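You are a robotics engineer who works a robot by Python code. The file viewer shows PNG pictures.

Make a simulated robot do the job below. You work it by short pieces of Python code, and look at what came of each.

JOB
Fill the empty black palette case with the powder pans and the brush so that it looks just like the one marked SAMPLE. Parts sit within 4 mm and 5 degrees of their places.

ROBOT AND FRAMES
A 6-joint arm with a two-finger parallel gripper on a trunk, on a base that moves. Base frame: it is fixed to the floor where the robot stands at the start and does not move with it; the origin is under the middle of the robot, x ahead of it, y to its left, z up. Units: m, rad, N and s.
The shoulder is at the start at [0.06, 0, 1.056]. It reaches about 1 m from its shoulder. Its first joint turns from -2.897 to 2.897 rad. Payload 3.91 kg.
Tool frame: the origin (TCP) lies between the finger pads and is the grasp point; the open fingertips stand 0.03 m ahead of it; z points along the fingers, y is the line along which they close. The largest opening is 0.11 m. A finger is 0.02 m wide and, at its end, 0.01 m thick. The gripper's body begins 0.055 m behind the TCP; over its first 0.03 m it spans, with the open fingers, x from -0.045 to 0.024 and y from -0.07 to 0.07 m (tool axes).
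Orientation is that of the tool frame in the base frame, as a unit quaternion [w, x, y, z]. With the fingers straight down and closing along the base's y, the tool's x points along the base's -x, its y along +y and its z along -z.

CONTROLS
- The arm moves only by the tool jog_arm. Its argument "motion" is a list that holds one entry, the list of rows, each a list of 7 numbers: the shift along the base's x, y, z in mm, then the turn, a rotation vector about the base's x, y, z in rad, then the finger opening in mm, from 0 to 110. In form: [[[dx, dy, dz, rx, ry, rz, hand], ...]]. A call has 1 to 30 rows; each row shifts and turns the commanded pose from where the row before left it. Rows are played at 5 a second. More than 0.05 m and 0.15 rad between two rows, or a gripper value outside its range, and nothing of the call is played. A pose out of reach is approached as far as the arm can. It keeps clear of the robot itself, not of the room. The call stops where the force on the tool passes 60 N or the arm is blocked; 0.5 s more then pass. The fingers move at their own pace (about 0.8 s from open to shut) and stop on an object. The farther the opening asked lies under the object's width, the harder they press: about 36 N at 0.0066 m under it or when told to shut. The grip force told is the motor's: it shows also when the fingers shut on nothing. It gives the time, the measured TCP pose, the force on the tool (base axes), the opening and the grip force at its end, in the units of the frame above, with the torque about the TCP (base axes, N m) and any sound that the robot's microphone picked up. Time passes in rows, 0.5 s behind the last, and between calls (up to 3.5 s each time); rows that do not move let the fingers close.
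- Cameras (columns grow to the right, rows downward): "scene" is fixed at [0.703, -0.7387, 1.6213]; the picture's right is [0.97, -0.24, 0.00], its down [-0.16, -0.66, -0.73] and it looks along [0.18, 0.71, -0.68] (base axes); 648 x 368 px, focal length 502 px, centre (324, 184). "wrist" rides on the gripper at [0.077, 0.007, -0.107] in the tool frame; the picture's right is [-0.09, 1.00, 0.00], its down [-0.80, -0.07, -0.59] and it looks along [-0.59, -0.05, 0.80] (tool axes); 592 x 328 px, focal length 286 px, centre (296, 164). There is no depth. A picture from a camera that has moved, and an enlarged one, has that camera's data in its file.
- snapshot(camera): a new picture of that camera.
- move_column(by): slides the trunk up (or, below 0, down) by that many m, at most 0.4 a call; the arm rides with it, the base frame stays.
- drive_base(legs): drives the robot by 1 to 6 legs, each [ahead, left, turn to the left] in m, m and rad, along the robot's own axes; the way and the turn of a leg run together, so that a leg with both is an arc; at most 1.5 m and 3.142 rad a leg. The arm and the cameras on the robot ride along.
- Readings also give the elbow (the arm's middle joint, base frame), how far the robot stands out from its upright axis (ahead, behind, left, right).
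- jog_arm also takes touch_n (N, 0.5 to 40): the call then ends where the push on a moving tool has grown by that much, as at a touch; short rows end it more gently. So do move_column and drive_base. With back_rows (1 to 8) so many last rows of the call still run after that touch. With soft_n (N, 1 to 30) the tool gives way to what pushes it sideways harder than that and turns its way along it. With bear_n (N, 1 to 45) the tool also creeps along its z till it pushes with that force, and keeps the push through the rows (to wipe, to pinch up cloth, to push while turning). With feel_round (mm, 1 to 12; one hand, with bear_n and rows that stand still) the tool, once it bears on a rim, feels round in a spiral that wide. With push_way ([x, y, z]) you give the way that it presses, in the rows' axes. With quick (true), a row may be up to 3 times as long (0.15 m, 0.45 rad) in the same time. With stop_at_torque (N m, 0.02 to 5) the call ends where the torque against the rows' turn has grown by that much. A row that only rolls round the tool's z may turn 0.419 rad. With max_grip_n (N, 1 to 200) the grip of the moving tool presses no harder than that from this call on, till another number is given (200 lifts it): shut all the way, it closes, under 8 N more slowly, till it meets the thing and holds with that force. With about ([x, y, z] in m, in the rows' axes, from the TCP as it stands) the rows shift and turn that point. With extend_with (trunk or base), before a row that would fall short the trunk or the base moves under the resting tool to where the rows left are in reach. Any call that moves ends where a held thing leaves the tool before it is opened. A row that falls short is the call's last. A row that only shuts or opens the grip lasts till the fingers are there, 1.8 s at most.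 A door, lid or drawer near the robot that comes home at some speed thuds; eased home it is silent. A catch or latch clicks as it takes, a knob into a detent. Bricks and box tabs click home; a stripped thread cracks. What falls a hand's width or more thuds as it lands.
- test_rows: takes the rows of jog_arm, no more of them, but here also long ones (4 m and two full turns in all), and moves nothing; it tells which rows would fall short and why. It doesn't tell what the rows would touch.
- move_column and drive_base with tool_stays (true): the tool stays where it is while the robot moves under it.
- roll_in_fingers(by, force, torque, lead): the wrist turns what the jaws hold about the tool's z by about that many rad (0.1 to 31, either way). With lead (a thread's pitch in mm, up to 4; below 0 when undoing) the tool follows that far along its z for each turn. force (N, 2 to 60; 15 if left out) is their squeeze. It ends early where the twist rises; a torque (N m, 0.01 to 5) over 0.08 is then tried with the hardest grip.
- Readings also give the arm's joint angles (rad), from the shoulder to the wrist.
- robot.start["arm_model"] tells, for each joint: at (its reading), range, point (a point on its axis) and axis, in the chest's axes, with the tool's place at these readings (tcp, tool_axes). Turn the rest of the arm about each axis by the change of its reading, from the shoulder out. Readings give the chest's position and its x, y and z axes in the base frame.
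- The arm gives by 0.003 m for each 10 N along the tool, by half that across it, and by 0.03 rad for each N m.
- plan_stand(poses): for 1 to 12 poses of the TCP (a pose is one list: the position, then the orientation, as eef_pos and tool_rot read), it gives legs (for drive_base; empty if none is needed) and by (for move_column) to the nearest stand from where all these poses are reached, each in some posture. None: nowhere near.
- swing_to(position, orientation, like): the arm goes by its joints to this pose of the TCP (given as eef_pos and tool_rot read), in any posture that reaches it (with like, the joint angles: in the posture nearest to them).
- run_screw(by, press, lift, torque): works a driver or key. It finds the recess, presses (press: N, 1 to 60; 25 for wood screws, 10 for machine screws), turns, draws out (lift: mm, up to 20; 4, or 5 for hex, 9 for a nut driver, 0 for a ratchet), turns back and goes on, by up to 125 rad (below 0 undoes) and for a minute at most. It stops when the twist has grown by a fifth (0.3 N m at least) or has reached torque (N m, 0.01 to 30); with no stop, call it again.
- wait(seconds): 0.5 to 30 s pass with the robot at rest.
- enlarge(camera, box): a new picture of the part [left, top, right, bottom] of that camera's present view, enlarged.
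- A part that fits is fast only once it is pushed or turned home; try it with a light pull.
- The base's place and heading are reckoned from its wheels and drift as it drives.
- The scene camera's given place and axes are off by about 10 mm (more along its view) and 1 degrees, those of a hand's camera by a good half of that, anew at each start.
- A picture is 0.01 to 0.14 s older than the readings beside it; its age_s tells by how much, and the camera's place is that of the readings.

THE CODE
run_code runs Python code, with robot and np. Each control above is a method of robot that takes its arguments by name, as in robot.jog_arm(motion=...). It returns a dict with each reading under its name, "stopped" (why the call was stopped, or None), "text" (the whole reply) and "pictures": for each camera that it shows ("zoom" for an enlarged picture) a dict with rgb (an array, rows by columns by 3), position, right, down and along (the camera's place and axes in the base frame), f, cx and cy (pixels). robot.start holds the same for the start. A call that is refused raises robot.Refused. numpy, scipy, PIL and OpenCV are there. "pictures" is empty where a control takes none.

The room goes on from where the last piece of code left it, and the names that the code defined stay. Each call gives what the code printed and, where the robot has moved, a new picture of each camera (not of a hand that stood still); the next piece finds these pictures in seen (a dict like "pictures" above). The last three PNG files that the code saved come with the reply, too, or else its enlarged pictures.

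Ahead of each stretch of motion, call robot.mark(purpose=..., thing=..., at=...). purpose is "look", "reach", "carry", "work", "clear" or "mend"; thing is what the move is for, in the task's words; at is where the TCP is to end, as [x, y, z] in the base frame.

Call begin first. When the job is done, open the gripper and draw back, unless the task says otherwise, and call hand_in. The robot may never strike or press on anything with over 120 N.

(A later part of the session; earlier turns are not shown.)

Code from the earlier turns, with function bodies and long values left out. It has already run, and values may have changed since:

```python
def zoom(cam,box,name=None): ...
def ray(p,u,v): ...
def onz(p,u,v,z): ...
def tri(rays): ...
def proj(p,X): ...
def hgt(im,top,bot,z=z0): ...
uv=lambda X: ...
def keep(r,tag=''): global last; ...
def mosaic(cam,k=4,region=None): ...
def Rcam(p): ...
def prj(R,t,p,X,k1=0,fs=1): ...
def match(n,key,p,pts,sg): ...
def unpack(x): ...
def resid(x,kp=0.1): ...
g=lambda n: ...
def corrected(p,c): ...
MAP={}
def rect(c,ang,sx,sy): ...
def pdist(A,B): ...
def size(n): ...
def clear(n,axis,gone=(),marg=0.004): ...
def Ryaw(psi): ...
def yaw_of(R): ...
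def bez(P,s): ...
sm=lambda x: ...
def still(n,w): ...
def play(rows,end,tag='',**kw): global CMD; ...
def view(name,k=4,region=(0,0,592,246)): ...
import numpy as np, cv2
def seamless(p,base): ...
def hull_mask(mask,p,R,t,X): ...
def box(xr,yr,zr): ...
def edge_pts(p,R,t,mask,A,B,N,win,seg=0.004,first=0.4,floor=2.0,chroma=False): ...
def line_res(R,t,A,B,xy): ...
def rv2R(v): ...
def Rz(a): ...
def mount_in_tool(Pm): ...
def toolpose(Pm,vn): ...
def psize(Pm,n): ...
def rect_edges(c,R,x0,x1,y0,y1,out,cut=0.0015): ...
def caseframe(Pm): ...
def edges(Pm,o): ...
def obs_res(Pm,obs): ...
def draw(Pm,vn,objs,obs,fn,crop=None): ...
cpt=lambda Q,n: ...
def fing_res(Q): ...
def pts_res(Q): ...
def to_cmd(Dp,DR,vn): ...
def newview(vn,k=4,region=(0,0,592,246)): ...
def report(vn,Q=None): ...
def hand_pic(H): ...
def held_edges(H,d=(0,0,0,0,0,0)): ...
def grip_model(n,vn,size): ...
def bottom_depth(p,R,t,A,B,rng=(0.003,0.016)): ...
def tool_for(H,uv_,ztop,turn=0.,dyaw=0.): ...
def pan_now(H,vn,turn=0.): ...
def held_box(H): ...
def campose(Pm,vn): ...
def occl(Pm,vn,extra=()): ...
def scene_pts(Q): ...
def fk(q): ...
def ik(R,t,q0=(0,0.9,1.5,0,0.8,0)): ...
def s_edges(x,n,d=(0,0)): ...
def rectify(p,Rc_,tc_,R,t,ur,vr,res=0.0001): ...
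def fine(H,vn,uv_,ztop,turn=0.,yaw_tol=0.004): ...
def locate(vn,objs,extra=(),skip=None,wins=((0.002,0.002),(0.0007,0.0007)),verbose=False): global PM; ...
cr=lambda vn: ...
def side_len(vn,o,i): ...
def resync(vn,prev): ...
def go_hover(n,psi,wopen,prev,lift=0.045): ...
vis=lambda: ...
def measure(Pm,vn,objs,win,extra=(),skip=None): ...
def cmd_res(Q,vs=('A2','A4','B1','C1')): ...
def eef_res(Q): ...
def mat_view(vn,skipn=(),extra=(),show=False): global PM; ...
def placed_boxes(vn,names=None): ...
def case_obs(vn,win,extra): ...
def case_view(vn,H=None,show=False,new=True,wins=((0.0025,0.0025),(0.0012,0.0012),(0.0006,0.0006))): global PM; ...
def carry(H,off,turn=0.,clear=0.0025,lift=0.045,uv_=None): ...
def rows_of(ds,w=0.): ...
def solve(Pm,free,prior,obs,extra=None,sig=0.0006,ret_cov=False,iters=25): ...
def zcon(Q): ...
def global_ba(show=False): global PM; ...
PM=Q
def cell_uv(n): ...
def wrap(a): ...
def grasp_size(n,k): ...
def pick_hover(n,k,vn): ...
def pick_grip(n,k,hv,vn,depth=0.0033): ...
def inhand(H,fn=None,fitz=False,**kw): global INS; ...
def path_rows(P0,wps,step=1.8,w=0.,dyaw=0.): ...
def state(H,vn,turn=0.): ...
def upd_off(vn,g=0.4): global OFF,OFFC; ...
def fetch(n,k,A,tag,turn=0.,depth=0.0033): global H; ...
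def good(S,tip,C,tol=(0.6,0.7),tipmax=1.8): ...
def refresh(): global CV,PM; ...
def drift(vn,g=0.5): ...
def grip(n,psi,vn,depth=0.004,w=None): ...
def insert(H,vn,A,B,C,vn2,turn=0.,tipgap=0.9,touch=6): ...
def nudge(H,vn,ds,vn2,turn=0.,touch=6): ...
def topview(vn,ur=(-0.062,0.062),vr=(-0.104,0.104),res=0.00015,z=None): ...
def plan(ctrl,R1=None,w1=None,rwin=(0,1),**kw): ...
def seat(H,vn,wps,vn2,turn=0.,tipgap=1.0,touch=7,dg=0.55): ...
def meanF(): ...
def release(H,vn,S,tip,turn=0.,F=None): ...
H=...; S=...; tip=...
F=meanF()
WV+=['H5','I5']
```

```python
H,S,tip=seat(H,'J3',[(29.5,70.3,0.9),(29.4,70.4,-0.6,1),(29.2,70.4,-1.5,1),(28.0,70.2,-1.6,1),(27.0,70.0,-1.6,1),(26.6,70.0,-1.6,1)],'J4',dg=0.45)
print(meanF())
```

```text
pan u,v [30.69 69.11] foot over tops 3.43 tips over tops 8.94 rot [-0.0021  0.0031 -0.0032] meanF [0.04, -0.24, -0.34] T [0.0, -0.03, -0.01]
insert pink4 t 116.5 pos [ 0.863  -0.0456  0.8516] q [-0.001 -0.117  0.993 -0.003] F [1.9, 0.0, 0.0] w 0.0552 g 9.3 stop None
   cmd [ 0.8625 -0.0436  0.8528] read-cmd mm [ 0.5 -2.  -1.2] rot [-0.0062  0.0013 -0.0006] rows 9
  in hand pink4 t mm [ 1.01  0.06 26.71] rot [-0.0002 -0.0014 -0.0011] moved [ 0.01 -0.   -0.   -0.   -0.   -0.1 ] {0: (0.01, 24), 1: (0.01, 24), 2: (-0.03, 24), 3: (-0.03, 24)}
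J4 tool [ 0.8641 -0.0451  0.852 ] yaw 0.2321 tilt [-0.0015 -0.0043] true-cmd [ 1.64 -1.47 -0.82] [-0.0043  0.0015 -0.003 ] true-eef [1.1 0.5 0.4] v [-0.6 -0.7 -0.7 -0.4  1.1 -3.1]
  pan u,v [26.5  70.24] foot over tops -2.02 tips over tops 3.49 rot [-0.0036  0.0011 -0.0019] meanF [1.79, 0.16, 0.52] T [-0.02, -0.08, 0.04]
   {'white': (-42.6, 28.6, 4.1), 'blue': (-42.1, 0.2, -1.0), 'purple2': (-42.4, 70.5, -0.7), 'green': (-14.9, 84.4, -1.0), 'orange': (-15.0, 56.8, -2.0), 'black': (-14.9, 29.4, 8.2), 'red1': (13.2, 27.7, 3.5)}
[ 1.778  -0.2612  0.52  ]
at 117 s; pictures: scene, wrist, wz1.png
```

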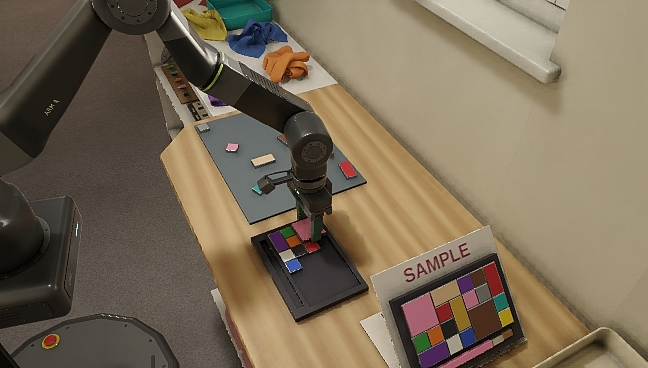

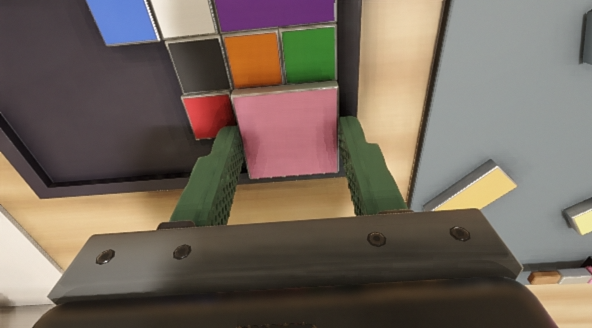

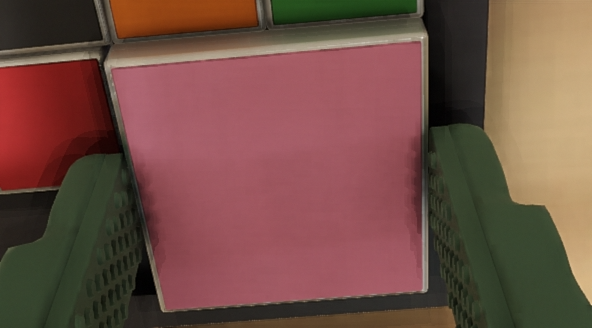

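```python
H,S,tip=nudge(H,'J4',[(0.1,0,-0.8),(0.1,0,-1.0),(0.1,0,-0.7)],'J5')
F=meanF();print(F)
if good(S,tip,(26.9,70.2),(0.9,0.8)):
    F[0]=F[0] if F[0]>2.5 else 0
    ob=release(H,'J6',S,tip,F=F)
```

```text
seat pink4 t 117.7 pos [ 0.8644 -0.0449  0.8497] q [-0.001 -0.117  0.993 -0.004] F [1.4, -1.2, -0.9] w 0.0552 g 9.0 stop None
   cmd [ 0.8628 -0.0435  0.8503] read-cmd mm [ 1.6 -1.4 -0.6] rot [-0.0082  0.001  -0.0006] rows 5
  in hand pink4 t mm [ 1.    0.06 26.71] rot [-0.0002 -0.0014 -0.0013] moved [ 0.01  0.   -0.   -0.    0.    0.22] {0: (0.0, 24), 1: (0.01, 24), 2: (-0.02, 24), 3: (-0.02, 24)}
J5 tool [ 0.864  -0.0449  0.8499] yaw 0.2321 tilt [-0.0013 -0.0039] true-cmd [ 1.25 -1.36 -0.39] [-0.0039  0.0013 -0.003 ] true-eef [-0.4 -0.   0.2] v [ 0.4  0.3 -0.3  0.3 -0.4 -1.6]
  pan u,v [26.46 70.45] foot over tops -4.09 tips over tops 1.42 rot [-0.0033  0.0008 -0.0016] meanF [0.65, -0.16, 0.04] T [0.01, -0.03, 0.06]
[ 0.5949 -0.307   0.04  ]
release pink4 t 118.9 pos [ 0.8641 -0.0452  0.8493] q [ 0.    -0.117  0.993  0.   ] F [0.1, 0.6, -0.4] w 0.0611 g 0.1 stop None
   cmd [ 0.8628 -0.0435  0.8503] read-cmd mm [ 1.3 -1.7 -1. ] rot [ 0.      0.     -0.0006] rows 3
J6 tool [ 0.8638 -0.0452  0.8495] yaw 0.233 tilt [-0.0018  0.0001] true-cmd [ 1.05 -1.62 -0.85] [ 0.0001  0.0018 -0.0021] true-eef [-0.3  0.   0.2] v [-0.2 -0.1  0.7 -1.1 -1.  -1.5]
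('J6', '@orange') {0: (0.01, 7), 1: (0.01, 7), 2: (-0.02, 6), 3: (-0.38, 5)}
J6 tool [ 0.8638 -0.0452  0.8495] yaw 0.2333 tilt [-0.0018  0.0006] true-cmd [ 0.99 -1.65 -0.77] [ 0.0006  0.0018 -0.0018] true-eef [-0.3  0.   0.2] v [-0.2 -0.2  0.8 -0.6 -1.  -1.2]
  placed pink4 [27.05 70.22 -2.  ] nominal [28. 70.] {0: (-0.25, 15), 1: (-0.02, 15), 2: (-0.02, 15), 3: (-0.13, 15)}
   {'white': (-42.6, 28.6, 2.6), 'blue': (-42.4, 0.1, 3.2), 'purple2': (-42.4, 70.5, -0.0), 'green': (-15.0, 84.4, 0.1), 'orange': (-15.0, 56.7, -0.1), 'black': (-15.0, 29.2, -0.4), 'red1': (13.1, 27.7, 3.1), 'pink4': (27.1, 70.2, -2.0)}
at 119 s; pictures: scene, wrist, wz1.png, top.png
```

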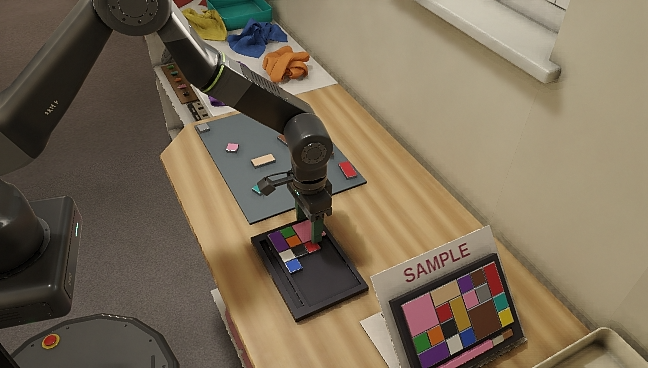

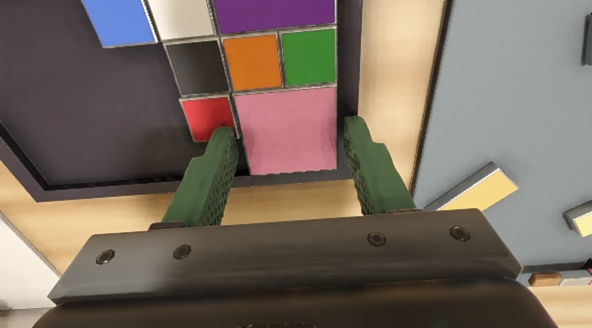

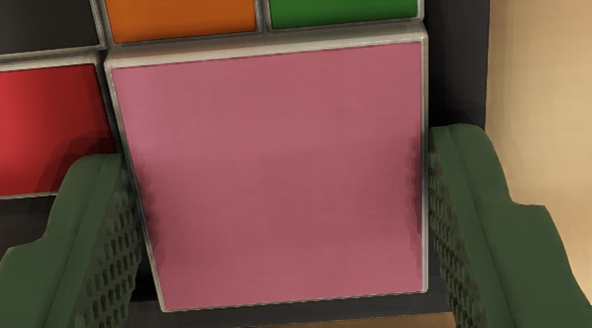

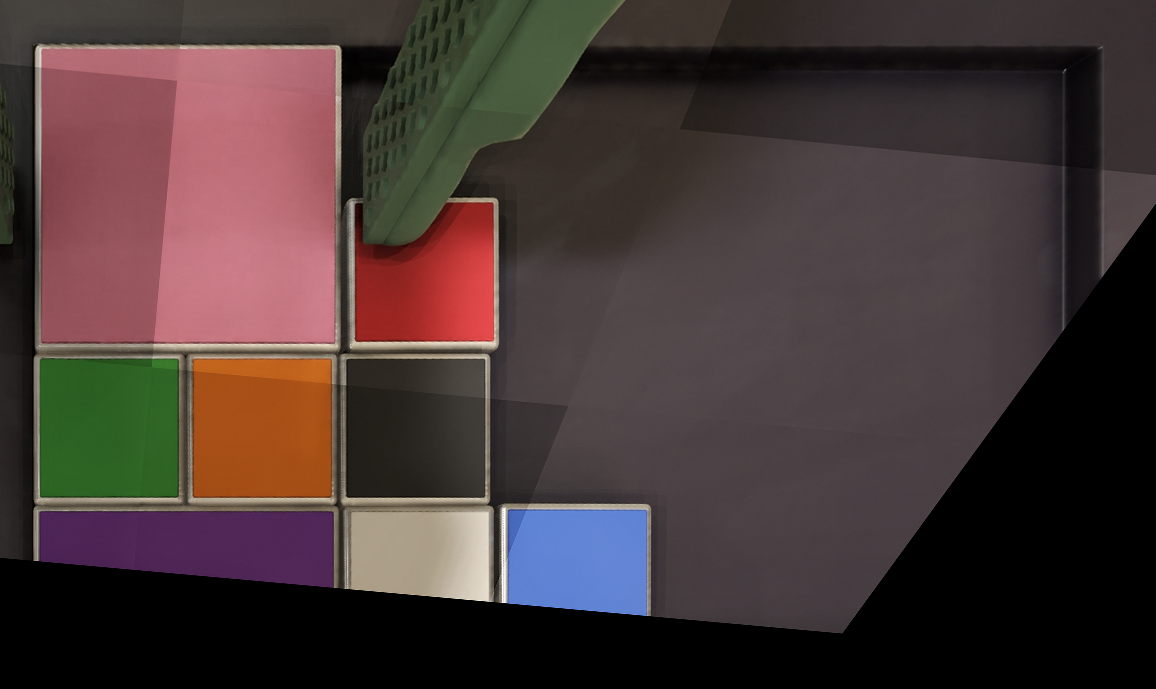

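```python
ok=fetch('gold',0,(0.6,-1.2),'K')
```

```text
hover gold t 122.3 pos [0.8976 0.0878 0.8548] q [-0.003  0.258  0.966  0.   ] F [-0.8, 0.5, 0.3] w 0.037 g 0.0 stop None
   cmd [0.8981 0.0901 0.8563] read-cmd mm [-0.5 -2.3 -1.5] rot [0.0016 0.0058 0.0028] rows 14
K1 tool [0.8982 0.0889 0.855 ] yaw -0.5218 tilt [-0.0065 -0.0004] true-cmd [ 0.13 -1.22 -1.33] [-0.0004  0.0065  0.0029] true-eef [0.6 1.1 0.2] v [-0.4  0.  -0.7  0.2  1.7 -0. ]
  pan in tool frame mm [-1.4  0.3 37.3] yaw off -0.003 {0: (0.02, 6), 1: (0.01, 6), 2: (0.01, 15), 3: (0.01, 15)}
grip gold t 124.4 pos [0.8983 0.0878 0.8439] q [0.001 0.257 0.966 0.   ] F [0.4, 0.6, 0.1] w 0.027 g 6.9 stop None
   cmd [0.8987 0.0898 0.8453] read-cmd mm [-0.4 -2.  -1.4] rot [-0.0005 -0.0019  0.0047] rows 5
K2 tool [0.8987 0.0885 0.8443] yaw -0.5218 tilt [-0.0015 -0.0006] true-cmd [ 0.   -1.24 -1.02] [-0.0006  0.0015  0.003 ] true-eef [0.4 0.7 0.4] v [-0.2 -0.2 -0.8 -1.1  1.6 -0.3]
  in hand gold t mm [-0.57  0.01 26.64] rot [-0.0013 -0.001  -0.0024] moved [-0.04 -0.15  0.   -0.   -0.01  2.37] {0: (0.08, 10), 1: (0.03, 10), 2: (0.02, 24), 3: (0.03, 24)}
  grip depth mm 3.36 x from hover -0.61
  in hand gold t mm [-0.43  0.03 26.39] rot [-0.0013 -0.001  -0.0021] moved [-0.14  0.02  0.25 -0.   -0.   -0.25] {0: (0.01, 10), 1: (0.01, 10), 2: (0.0, 24), 3: (0.02, 24)}
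carry gold t 127.3 pos [ 0.8526 -0.1222  0.8566] q [-0.003 -0.114  0.993 -0.001] F [0.6, 0.5, -0.5] w 0.027 g 7.1 stop None
   cmd [ 0.8535 -0.1196  0.8575] read-cmd mm [-0.9 -2.6 -0.9] rot [-0.0027  0.0057 -0.0038] rows 14
  in hand gold t mm [-0.52  0.06 26.39] rot [-0.0013 -0.001  -0.0022] moved [ 0.09  0.03  0.   -0.   -0.    0.09] {0: (0.03, 10), 1: (0.01, 10), 2: (-0.01, 24), 3: (-0.02, 24)}
('K3', '@white') {0: (-0.03, 7), 1: (-0.4, 7), 2: (-0.12, 7), 3: (-0.01, 7)}
K3 tool [ 0.8536 -0.122   0.8565] yaw 0.2262 tilt [-0.0063 -0.0037] true-cmd [ 0.02 -2.41 -1.  ] [-0.0037  0.0063 -0.0062] true-eef [ 1.   0.2 -0.1] v [ 0.2  0.3  0.2  0.5  1.2 -3.3]
  pan u,v [-0.3  -2.07] foot over tops 2.85 tips over tops 8.05 rot [-0.0008  0.006  -0.0066] meanF [-0.13, -0.17, -0.53] T [-0.03, 0.01, 0.02]
   {'white': (-42.8, 28.7, 4.2), 'blue': (-42.3, 0.2, -2.1), 'purple2': (-42.6, 70.5, 0.1), 'green': (-15.1, 84.4, 0.4), 'orange': (-15.1, 57.1, 0.1), 'black': (-15.1, 29.2, -1.0), 'red1': (13.0, 27.7, 3.6), 'pink4': (26.9, 70.5, 0.5)}
at 127 s; pictures: scene, wrist, h.png, d.png
```

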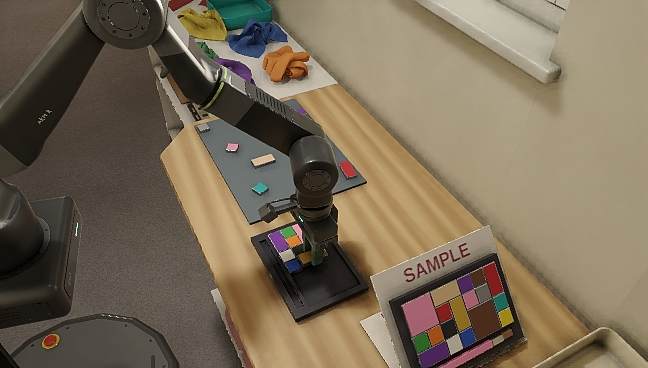

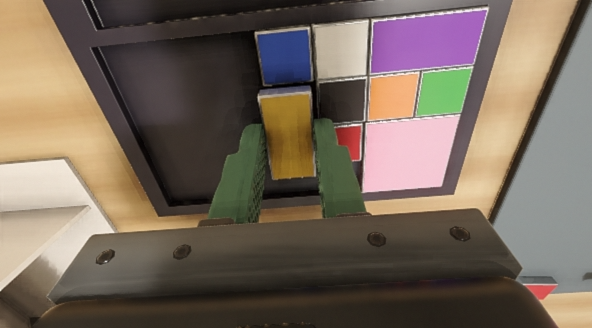

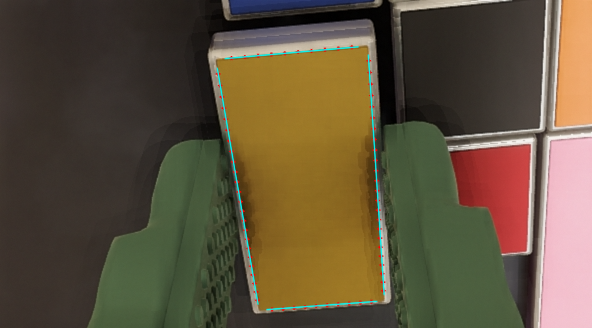

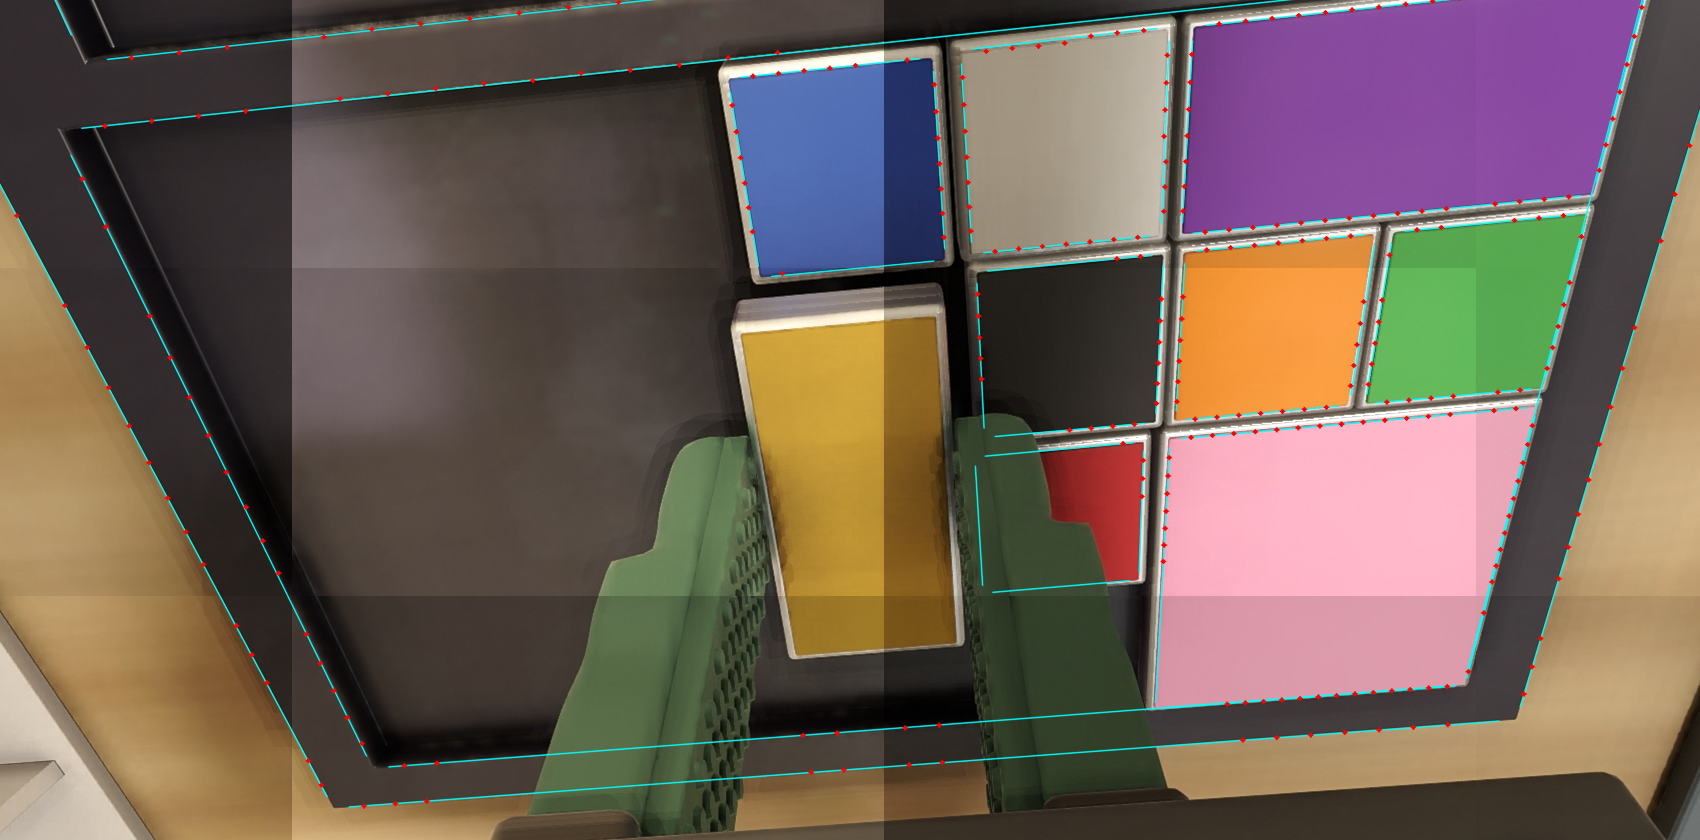

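```python
H,S,tip=seat(H,'K3',[(0.6,-1.5,0.9),(0.6,-1.3,-1.3),(0.5,-0.3,-2.8,1),(0.2,0.6,-3.8,1),(-0.5,0.8,None,1),(-1.0,0.8,None,1)],'K4',dg=0.45)
F=meanF();print(F)
if good(S,tip,(-0.6,0.5),(0.8,1.0)):
    F[0]=F[0] if F[0]>2.5 else 0
    ob=release(H,'K5',S,tip,F=F)
```

```text
pan u,v [-0.3  -2.07] foot over tops 2.85 tips over tops 8.05 rot [-0.0008  0.006  -0.0066] meanF [-0.13, -0.17, -0.53] T [-0.03, 0.01, 0.02]
insert gold t 129.5 pos [ 0.8529 -0.1201  0.8488] q [-0.001 -0.118  0.993  0.002] F [0.5, 0.5, -1.3] w 0.027 g 6.8 stop None
   cmd [ 0.852  -0.1173  0.8504] read-cmd mm [ 0.9 -2.8 -1.6] rot [ 0.0037  0.0025 -0.0005] rows 10
  in hand gold t mm [-0.52  0.06 26.39] rot [-0.0013 -0.001  -0.0019] moved [-0.   -0.01  0.   -0.   -0.   -0.31] {0: (0.03, 10), 1: (0.01, 10), 2: (-0.01, 24), 3: (-0.02, 24)}
K4 tool [ 0.8525 -0.1201  0.8503] yaw 0.2347 tilt [-0.0052  0.0052] true-cmd [ 0.52 -2.8  -0.19] [ 0.0052  0.0052 -0.0023] true-eef [-0.4 -0.   1.5] v [ 1.   0.3  1.   0.7 -0.1 -2.2]
  pan u,v [-0.81  0.23] foot over tops -3.43 tips over tops 1.76 rot [0.0076 0.0028 0.0016] meanF [-0.29, 0.54, -0.34] T [-0.01, 0.01, -0.02]
   {'white': (-42.3, 28.7, 5.3), 'blue': (-42.6, 0.1, 0.6), 'purple2': (-42.6, 70.5, 0.1), 'green': (-15.1, 84.4, 0.3), 'orange': (-15.1, 56.9, 0.4), 'black': (-15.1, 29.2, 0.0), 'red1': (13.1, 28.1, 1.3), 'pink4': (26.9, 70.5, 0.1)}
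[-0.1563  0.5927 -0.34  ]
at 130 s; pictures: scene, wrist, wz1.png
```

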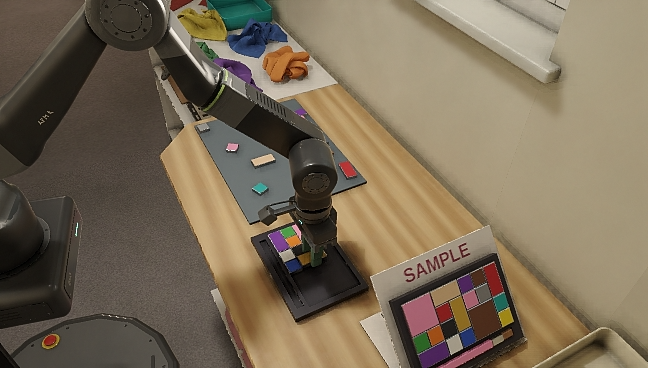

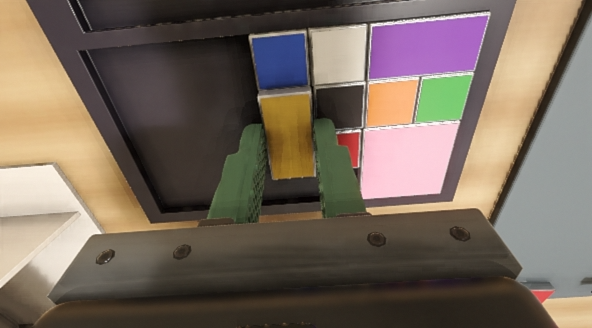

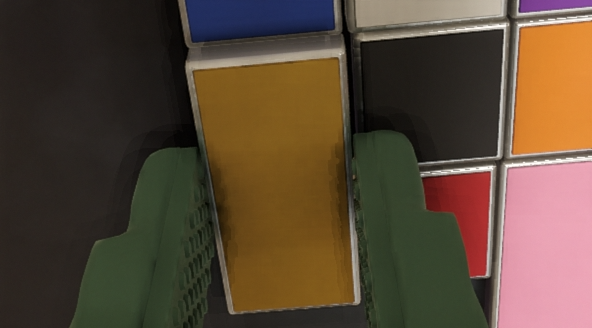

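```python
ob=release(H,'K5',S,tip,F=np.zeros(3))
print(np.degrees(PM['beige'][2]),MAP['beige']['n'])
ok=fetch('beige',-1,(42.2,13.6),'L')
```

```text
release gold t 130.7 pos [ 0.8526 -0.1201  0.8491] q [ 0.002 -0.12   0.993  0.001] F [0.4, 0.5, -0.1] w 0.0321 g 0.1 stop None
   cmd [ 0.852  -0.1173  0.8504] read-cmd mm [ 0.6 -2.8 -1.3] rot [ 0.0025 -0.0037  0.0035] rows 3
('K5', 'case') {0: (-0.09, 7), 1: (-0.01, 12), 3: (-0.05, 11), 4: (-0.01, 10), 6: (-0.01, 17), 7: (-0.02, 18), 8: (0.41, 17), 11: (0.02, 1)}
K5 tool [ 0.8521 -0.1201  0.8505] yaw 0.2345 tilt [0.0027 0.0028] true-cmd [ 0.14 -2.72  0.07] [ 0.0028 -0.0027 -0.0026] true-eef [-0.5  0.   1.4] v [ 0.2 -0.9  0.4 -1.2  0.3 -1.1]
('K5', '@white') {0: (-0.04, 2), 1: (-0.37, 7), 2: (-0.07, 7), 3: (-0.03, 6)}
K5 tool [ 0.8522 -0.12    0.8505] yaw 0.2341 tilt [0.0016 0.0027] true-cmd [ 0.23 -2.71  0.05] [ 0.0027 -0.0016 -0.003 ] true-eef [-0.4  0.1  1.4] v [ 0.4 -0.9  0.4 -1.3  1.3 -1.5]
  placed gold [ -0.41   0.46 -11.09] nominal [0. 0.] {0: (0.06, 5), 1: (0.02, 6), 2: (-0.01, 15), 3: (-0.01, 14)}
   {'white': (-42.7, 28.8, 7.8), 'blue': (-42.5, 0.2, 0.7), 'purple2': (-42.5, 70.5, -0.5), 'green': (-15.0, 84.4, -0.3), 'orange': (-15.0, 56.9, -1.1), 'black': (-15.0, 29.2, -0.9), 'red1': (13.1, 28.1, 1.3), 'pink4': (27.0, 70.5, -0.5), 'gold': (-0.4, 0.5, -11.1)}
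13.344819464281949 [2, 1]
hover beige t 135.6 pos [0.8074 0.2077 0.855 ] q [-0.002  0.621  0.784 -0.002] F [-0.5, 0.5, 0.2] w 0.0648 g 0.1 stop None
   cmd [0.8068 0.2088 0.8563] read-cmd mm [ 0.6 -1.1 -1.3] rot [-0.0007  0.0056 -0.0014] rows 22
L1 tool [0.8075 0.2078 0.8556] yaw -1.3424 tilt [-0.0046 -0.0009] true-cmd [ 0.75 -1.04 -0.7 ] [-0.001   0.0046 -0.004 ] true-eef [0.1 0.1 0.6] v [-0.3 -0.9 -1.   1.2  2.2 -0.5]
  pan in tool frame mm [-0.6 -0.3 38. ] yaw off 0.007 {0: (-0.02, 7), 1: (-0.01, 7), 2: (0.03, 15), 3: (0.36, 15)}
grip beige t 137.6 pos [0.8084 0.2064 0.8446] q [0.001 0.621 0.784 0.   ] F [0.4, 0.1, -0.2] w 0.0548 g 8.9 stop None
   cmd [0.8067 0.2086 0.8451] read-cmd mm [ 1.7 -2.2 -0.5] rot [-0.0012 -0.0016 -0.0014] rows 5
L2 tool [0.8081 0.2069 0.845 ] yaw -1.3422 tilt [ 0.0026 -0.0007] true-cmd [ 1.45 -1.74 -0.05] [-0.0007 -0.0026 -0.0038] true-eef [-0.3  0.5  0.4] v [-1.6 -0.6  0.   0.8  1.5 -0.5]
  in hand beige t mm [ 0.19  0.11 27.32] rot [0.0024 0.0013 0.0038] moved [ 0.29 -0.05  0.    0.   -0.   -3.85] {0: (0.14, 25), 1: (0.14, 25), 2: (-0.34, 11), 3: (-0.03, 11)}
  grip depth mm 2.68 x from hover 0.48
  in hand beige t mm [ 0.2   0.09 27.32] rot [0.0024 0.0013 0.0043] moved [-0.01 -0.02  0.   -0.   -0.   -0.45] {0: (0.15, 25), 1: (0.14, 25), 2: (-0.32, 11), 3: (-0.04, 11)}
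carry beige t 142.7 pos [ 0.8912 -0.0975  0.8578] q [ 0.    -0.118  0.993 -0.001] F [0.3, -0.2, -0.8] w 0.0548 g 8.6 stop None
   cmd [ 0.891  -0.0952  0.8581] read-cmd mm [ 0.2 -2.3 -0.3] rot [-0.002  -0.0002 -0.0023] rows 22
  in hand beige t mm [ 0.05  0.04 27.32] rot [ 0.0024  0.0013 -0.0008] moved [ 0.15 -0.05  0.   -0.   -0.    5.1 ] {0: (0.04, 25), 1: (0.02, 25), 2: (-0.05, 11), 3: (-0.35, 11)}
L3 tool [ 0.8924 -0.0972  0.8576] yaw 0.2354 tilt [-0.0015 -0.0009] true-cmd [ 1.41 -2.   -0.55] [-0.0009  0.0015 -0.0035] true-eef [ 1.2  0.3 -0.2] v [-0.9  0.4  0.6 -2.6  0.8 -0.7]
  pan u,v [42.86 13.01] foot over tops 2.96 tips over tops 9.08 rot [-0.0029  0.0029  0.0011] meanF [-0.21, 0.12, -0.36] T [0.05, 0.03, -0.02]
   {'white': (-42.7, 28.8, 7.8), 'blue': (-42.5, 0.2, 0.7), 'purple2': (-42.5, 70.5, -0.5), 'green': (-15.0, 84.4, -0.3), 'orange': (-15.0, 57.1, 0.2), 'black': (-15.0, 29.3, 0.2), 'red1': (13.2, 28.2, 2.6), 'pink4': (27.0, 70.5, 0.9), 'gold': (-0.4, 0.4, -13.7)}
at 143 s; pictures: scene, wrist, top.png, h.png, d.png
```

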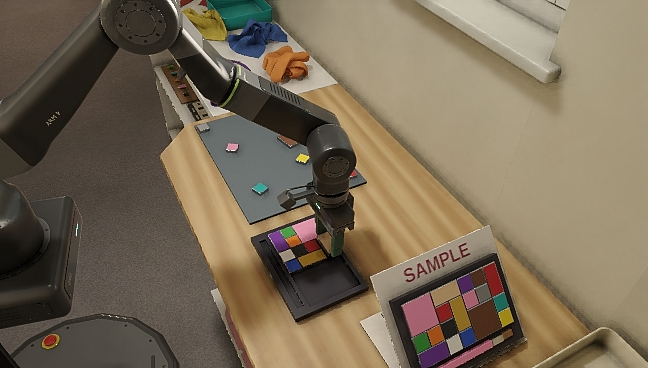

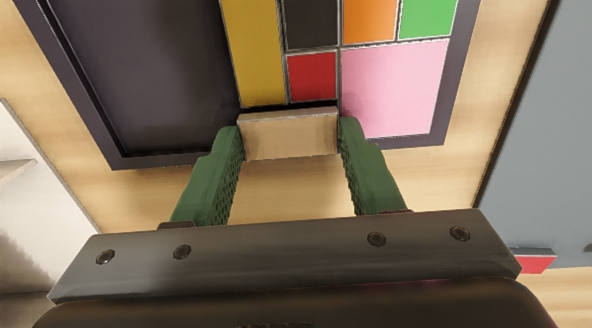

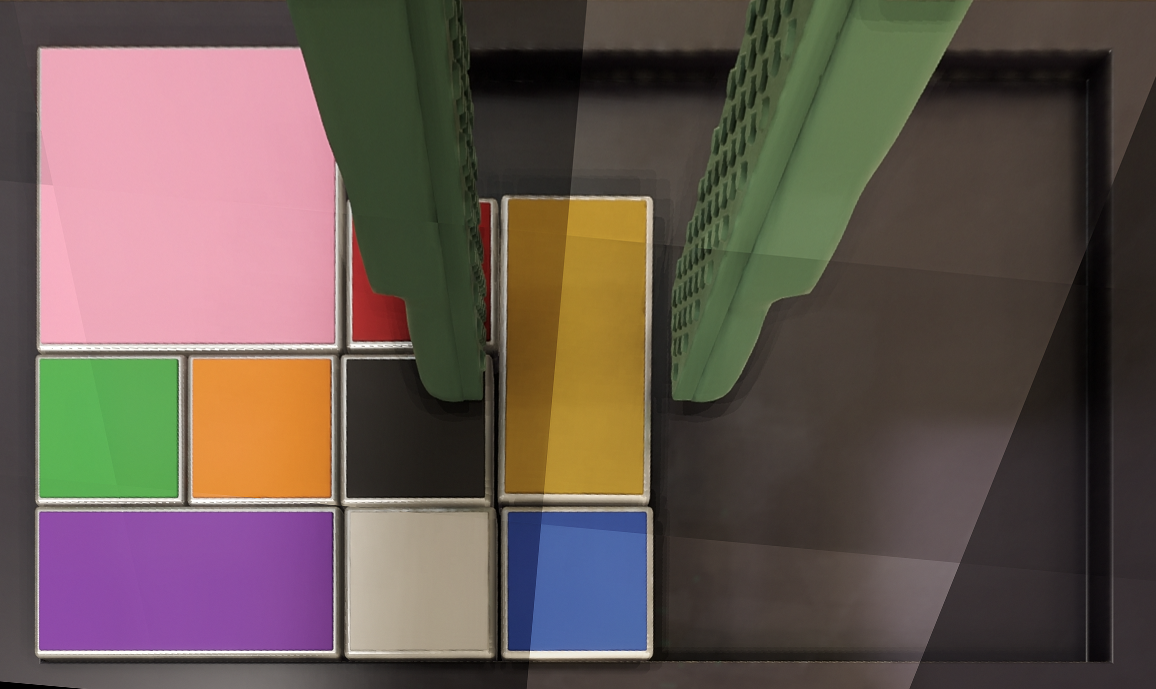

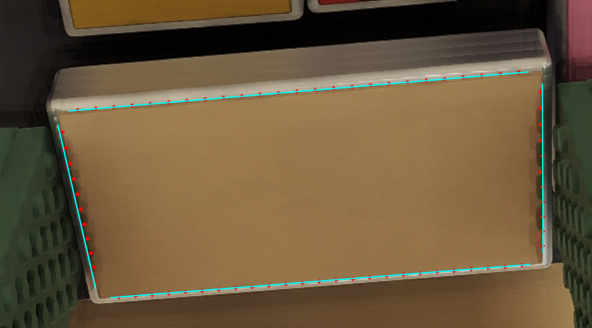

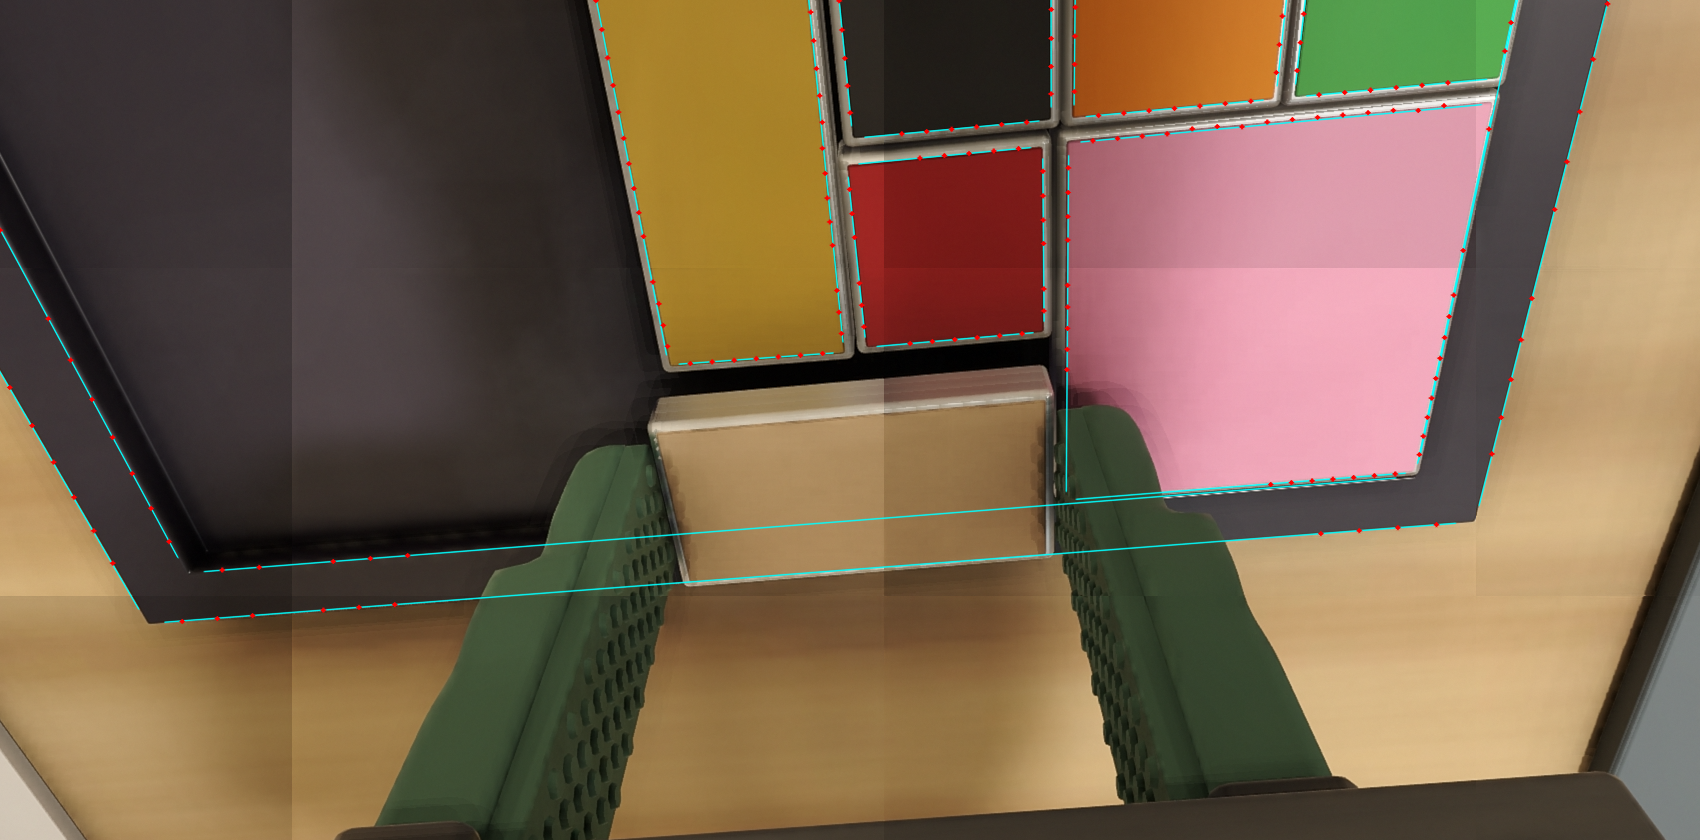

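```python
H,S,tip=seat(H,'L3',[(42.6,13.3,0.9),(42.6,13.4,-0.5,1),(42.4,13.7,-1.5,1),(41.4,14.3,-1.6,1),(40.5,14.4,-1.7,1),(40.5,14.4,-2.4,1),(40.5,14.4,-3.9,1),(40.6,14.4,None,1)],'L4',dg=0.45)
F=meanF();print(F)
if good(S,tip,(41.1,14.2),(0.9,1.1),2.0):
    F[0]=F[0] if F[0]>2.5 else 0
    ob=release(H,'L5',S,tip,F=F)
```

```text
pan u,v [42.86 13.01] foot over tops 2.96 tips over tops 9.08 rot [-0.0029  0.0029  0.0011] meanF [-0.21, 0.12, -0.36] T [0.05, 0.03, -0.02]
insert beige t 145.1 pos [ 0.8899 -0.0961  0.8499] q [-0.001 -0.118  0.993  0.   ] F [0.6, -0.6, -0.4] w 0.0548 g 9.0 stop None
   cmd [ 0.8887 -0.0945  0.85  ] read-cmd mm [ 1.2 -1.6 -0.1] rot [-0.0002  0.002  -0.0023] rows 11
  in hand beige t mm [ 0.05  0.02 27.32] rot [ 0.0024  0.0013 -0.0011] moved [-0.   -0.02  0.    0.   -0.    0.27] {0: (0.04, 25), 1: (0.02, 25), 2: (-0.04, 11), 3: (-0.37, 11)}
L4 tool [ 0.8901 -0.0963  0.85  ] yaw 0.2352 tilt [ 0.0004 -0.001 ] true-cmd [ 1.35 -1.82 -0.04] [-0.001  -0.0004 -0.0037] true-eef [ 0.2 -0.2  0.1] v [ 0.8  0.6  0.2 -1.3  1.  -1.6]
  pan u,v [40.83 14.41] foot over tops -4.62 tips over tops 1.5 rot [-0.0034  0.0011  0.0012] meanF [-0.31, 0.08, -0.5] T [-0.02, 0.02, 0.0]
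   {'white': (-42.7, 28.8, 7.8), 'blue': (-42.5, 0.2, 0.7), 'purple2': (-42.5, 70.5, -0.5), 'green': (-15.1, 84.4, -0.2), 'orange': (-15.1, 57.1, 0.2), 'black': (-15.1, 29.3, 0.8), 'red1': (13.1, 28.3, 1.8), 'pink4': (26.9, 70.5, 0.8), 'gold': (-0.7, 0.5, -7.9)}
[-0.2828  0.15   -0.5   ]
release beige t 146.3 pos [ 0.8899 -0.096   0.8502] q [-0.001 -0.118  0.993  0.   ] F [-0.2, -0.3, -1.0] w 0.0598 g 0.1 stop None
   cmd [ 0.8887 -0.0945  0.85  ] read-cmd mm [ 1.2 -1.5  0.2] rot [-0.0002  0.002  -0.0023] rows 3
L5 tool [ 0.8899 -0.0964  0.8503] yaw 0.2356 tilt [0.0003 0.0005] true-cmd [ 1.22 -1.87  0.27] [ 0.0005 -0.0003 -0.0032] true-eef [ 0.  -0.4  0.1] v [ 0.6  0.2  0.2 -0.   0.1 -1.2]
L5 tool [ 0.89   -0.0963  0.8502] yaw 0.2352 tilt [-0.0004 -0.0006] true-cmd [ 1.3  -1.76  0.19] [-0.0006  0.0004 -0.0036] true-eef [ 0.1 -0.3  0. ] v [ 0.8  0.5  0.2 -1.2  0.8 -1.6]
  placed beige [41.29 14.48 -0.29] nominal [42. 14.] {0: (-0.27, 15), 1: (-0.03, 15), 2: (-0.03, 7), 3: (-0.14, 7)}
   {'white': (-42.7, 28.8, 7.8), 'blue': (-42.5, 0.2, 0.7), 'purple2': (-42.5, 70.5, -0.5), 'green': (-15.1, 84.4, -0.2), 'orange': (-15.1, 57.1, 1.0), 'black': (-15.1, 29.3, 0.5), 'red1': (13.1, 28.3, 2.8), 'pink4': (26.9, 70.5, 0.4), 'gold': (-0.7, 0.4, -8.9), 'beige': (41.3, 14.5, -0.3)}
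at 146 s; pictures: scene, wrist, wz1.png, top.png
```

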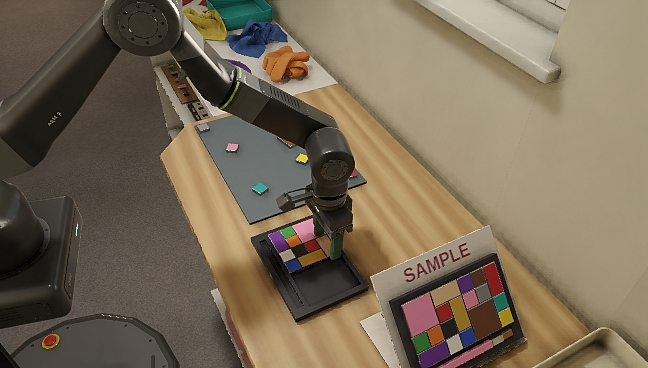

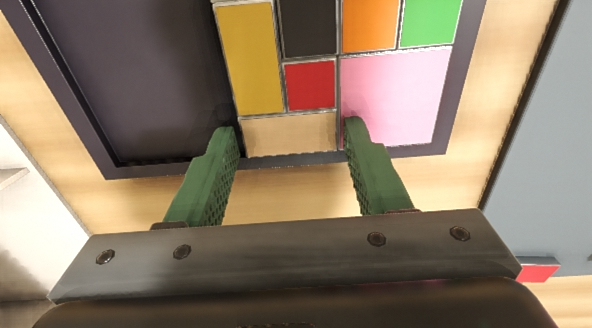

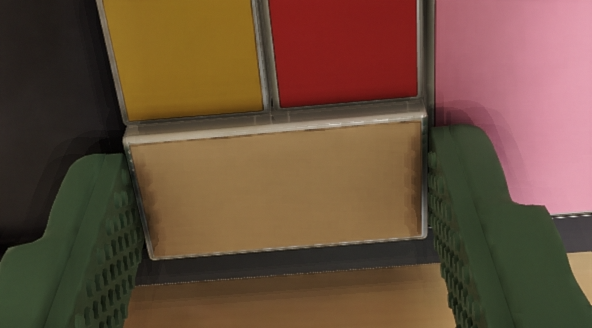

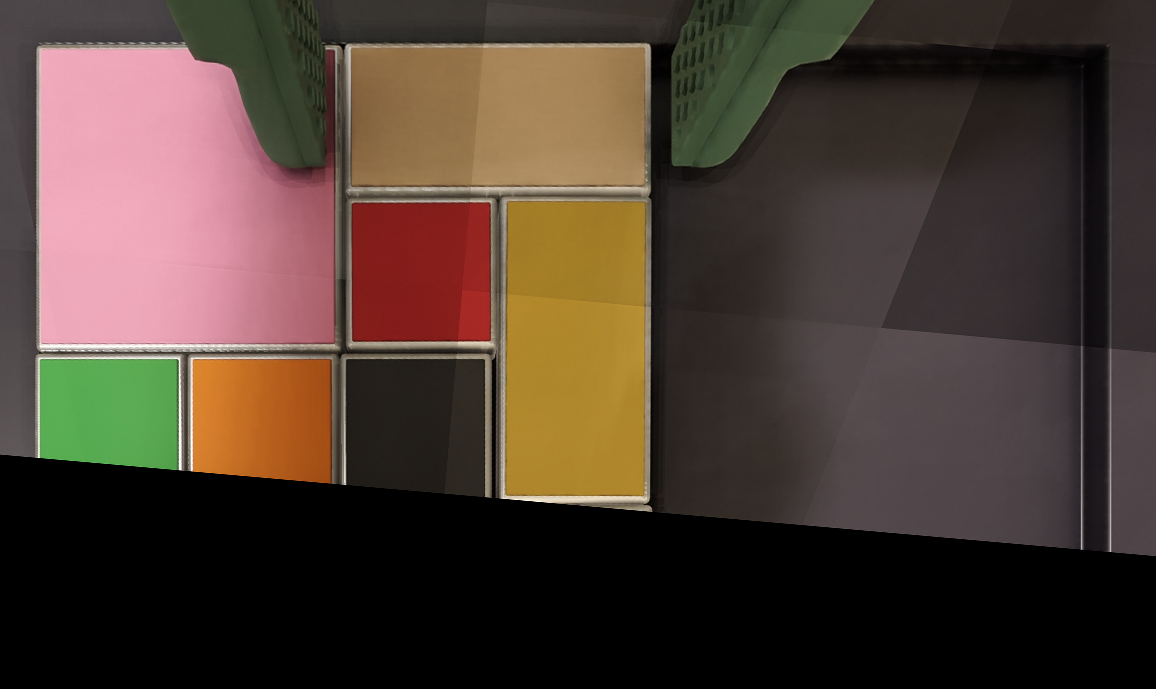

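```python
ok=fetch('brown4',0,(-26.9,-42.6),'M')
```

```text
hover brown4 t 150.7 pos [0.8951 0.28   0.8547] q [-0.002 -0.235  0.972  0.   ] F [0.0, 0.0, 0.7] w 0.0638 g 0.1 stop None
   cmd [0.8934 0.2817 0.856 ] read-cmd mm [ 1.7 -1.7 -1.3] rot [-0.0009  0.0039  0.0001] rows 17
M1 tool [0.8945 0.2809 0.8557] yaw 0.4713 tilt [-0.0041 -0.0019] true-cmd [ 1.05 -0.79 -0.36] [-0.0019  0.0041 -0.003 ] true-eef [-0.6  0.9  1. ] v [ 0.5 -0.6 -0.1 -0.4 -0.1 -1.8]
  pan in tool frame mm [ 0.5 -0.6 38. ] yaw off 0.0042 {0: (-0.01, 9), 1: (-0.0, 12), 2: (-0.04, 16), 3: (-0.04, 15)}
grip brown4 t 152.7 pos [0.8927 0.2795 0.8442] q [-0.002 -0.235  0.972  0.003] F [-0.6, 0.2, 1.0] w 0.0551 g 9.9 stop None
   cmd [0.8932 0.2814 0.8447] read-cmd mm [-0.5 -1.9 -0.5] rot [0.0049 0.0053 0.0001] rows 5
M2 tool [0.8942 0.2804 0.8443] yaw 0.4717 tilt [-0.0048  0.0043] true-cmd [ 1.09 -0.96 -0.45] [ 0.0043  0.0048 -0.0027] true-eef [1.5 0.9 0.1] v [-0.4 -0.7 -0.1 -1.5  0.9 -1.2]
  in hand brown4 t mm [ 0.44  0.1  26.6 ] rot [ 0.006  -0.0023 -0.0004] moved [-0.29 -0.06 -0.    0.   -0.    0.41] {0: (0.05, 24), 1: (0.03, 24), 2: (-0.1, 24), 3: (-0.09, 24)}
  grip depth mm 3.4 x from hover 0.15
  in hand brown4 t mm [ 0.35  0.08 26.81] rot [ 0.006  -0.0023 -0.0015] moved [ 0.1  -0.02 -0.21  0.   -0.01  1.14] {0: (0.11, 24), 1: (0.03, 24), 2: (-0.08, 24), 3: (-0.05, 24)}
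carry brown4 t 157.2 pos [ 0.8385 -0.1675  0.8568] q [-0.002 -0.117  0.993 -0.002] F [-0.2, 0.7, -1.4] w 0.0547 g 9.2 stop None
   cmd [ 0.8369 -0.1663  0.8575] read-cmd mm [ 1.6 -1.2 -0.7] rot [-0.0044  0.0035  0.0016] rows 19
  in hand brown4 t mm [ 0.31  0.08 26.81] rot [ 0.006  -0.0023 -0.002 ] moved [ 0.04  0.   -0.    0.   -0.    0.44] {0: (0.03, 24), 1: (0.01, 24), 2: (-0.11, 24), 3: (-0.09, 24)}
('M3', 'case') {1: (-0.01, 8), 3: (0.31, 4), 5: (0.01, 13), 6: (-0.02, 19), 7: (0.02, 8), 8: (-0.23, 27), 9: (-0.48, 27), 10: (-0.2, 1), 11: (-0.05, 1)}
M3 tool [ 0.8381 -0.1679  0.857 ] yaw 0.2339 tilt [-0.0034 -0.0031] true-cmd [ 1.26 -1.63 -0.45] [-0.0031  0.0034  0.0009] true-eef [-0.4 -0.4  0.2] v [-0.2 -0.2  0.  -0.1 -0.1 -2.2]
  pan u,v [-26.74 -43.11] foot over tops 2.93 tips over tops 8.53 rot [-0.0082  0.0017  0.0009] meanF [0.0, -0.07, -0.32] T [0.01, 0.02, 0.01]
   {'white': (-42.5, 28.7, 5.5), 'blue': (-42.6, 0.0, 0.6), 'purple2': (-42.7, 70.4, 0.8), 'green': (-15.2, 84.4, 1.3), 'orange': (-14.9, 57.1, 3.4), 'black': (-15.1, 29.2, 0.6), 'red1': (13.1, 28.2, 3.0), 'pink4': (26.9, 70.5, 1.3), 'gold': (-0.8, 0.5, -8.4), 'beige': (41.3, 14.6, 2.9)}
at 157 s; pictures: scene, wrist, h.png, d.png
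```

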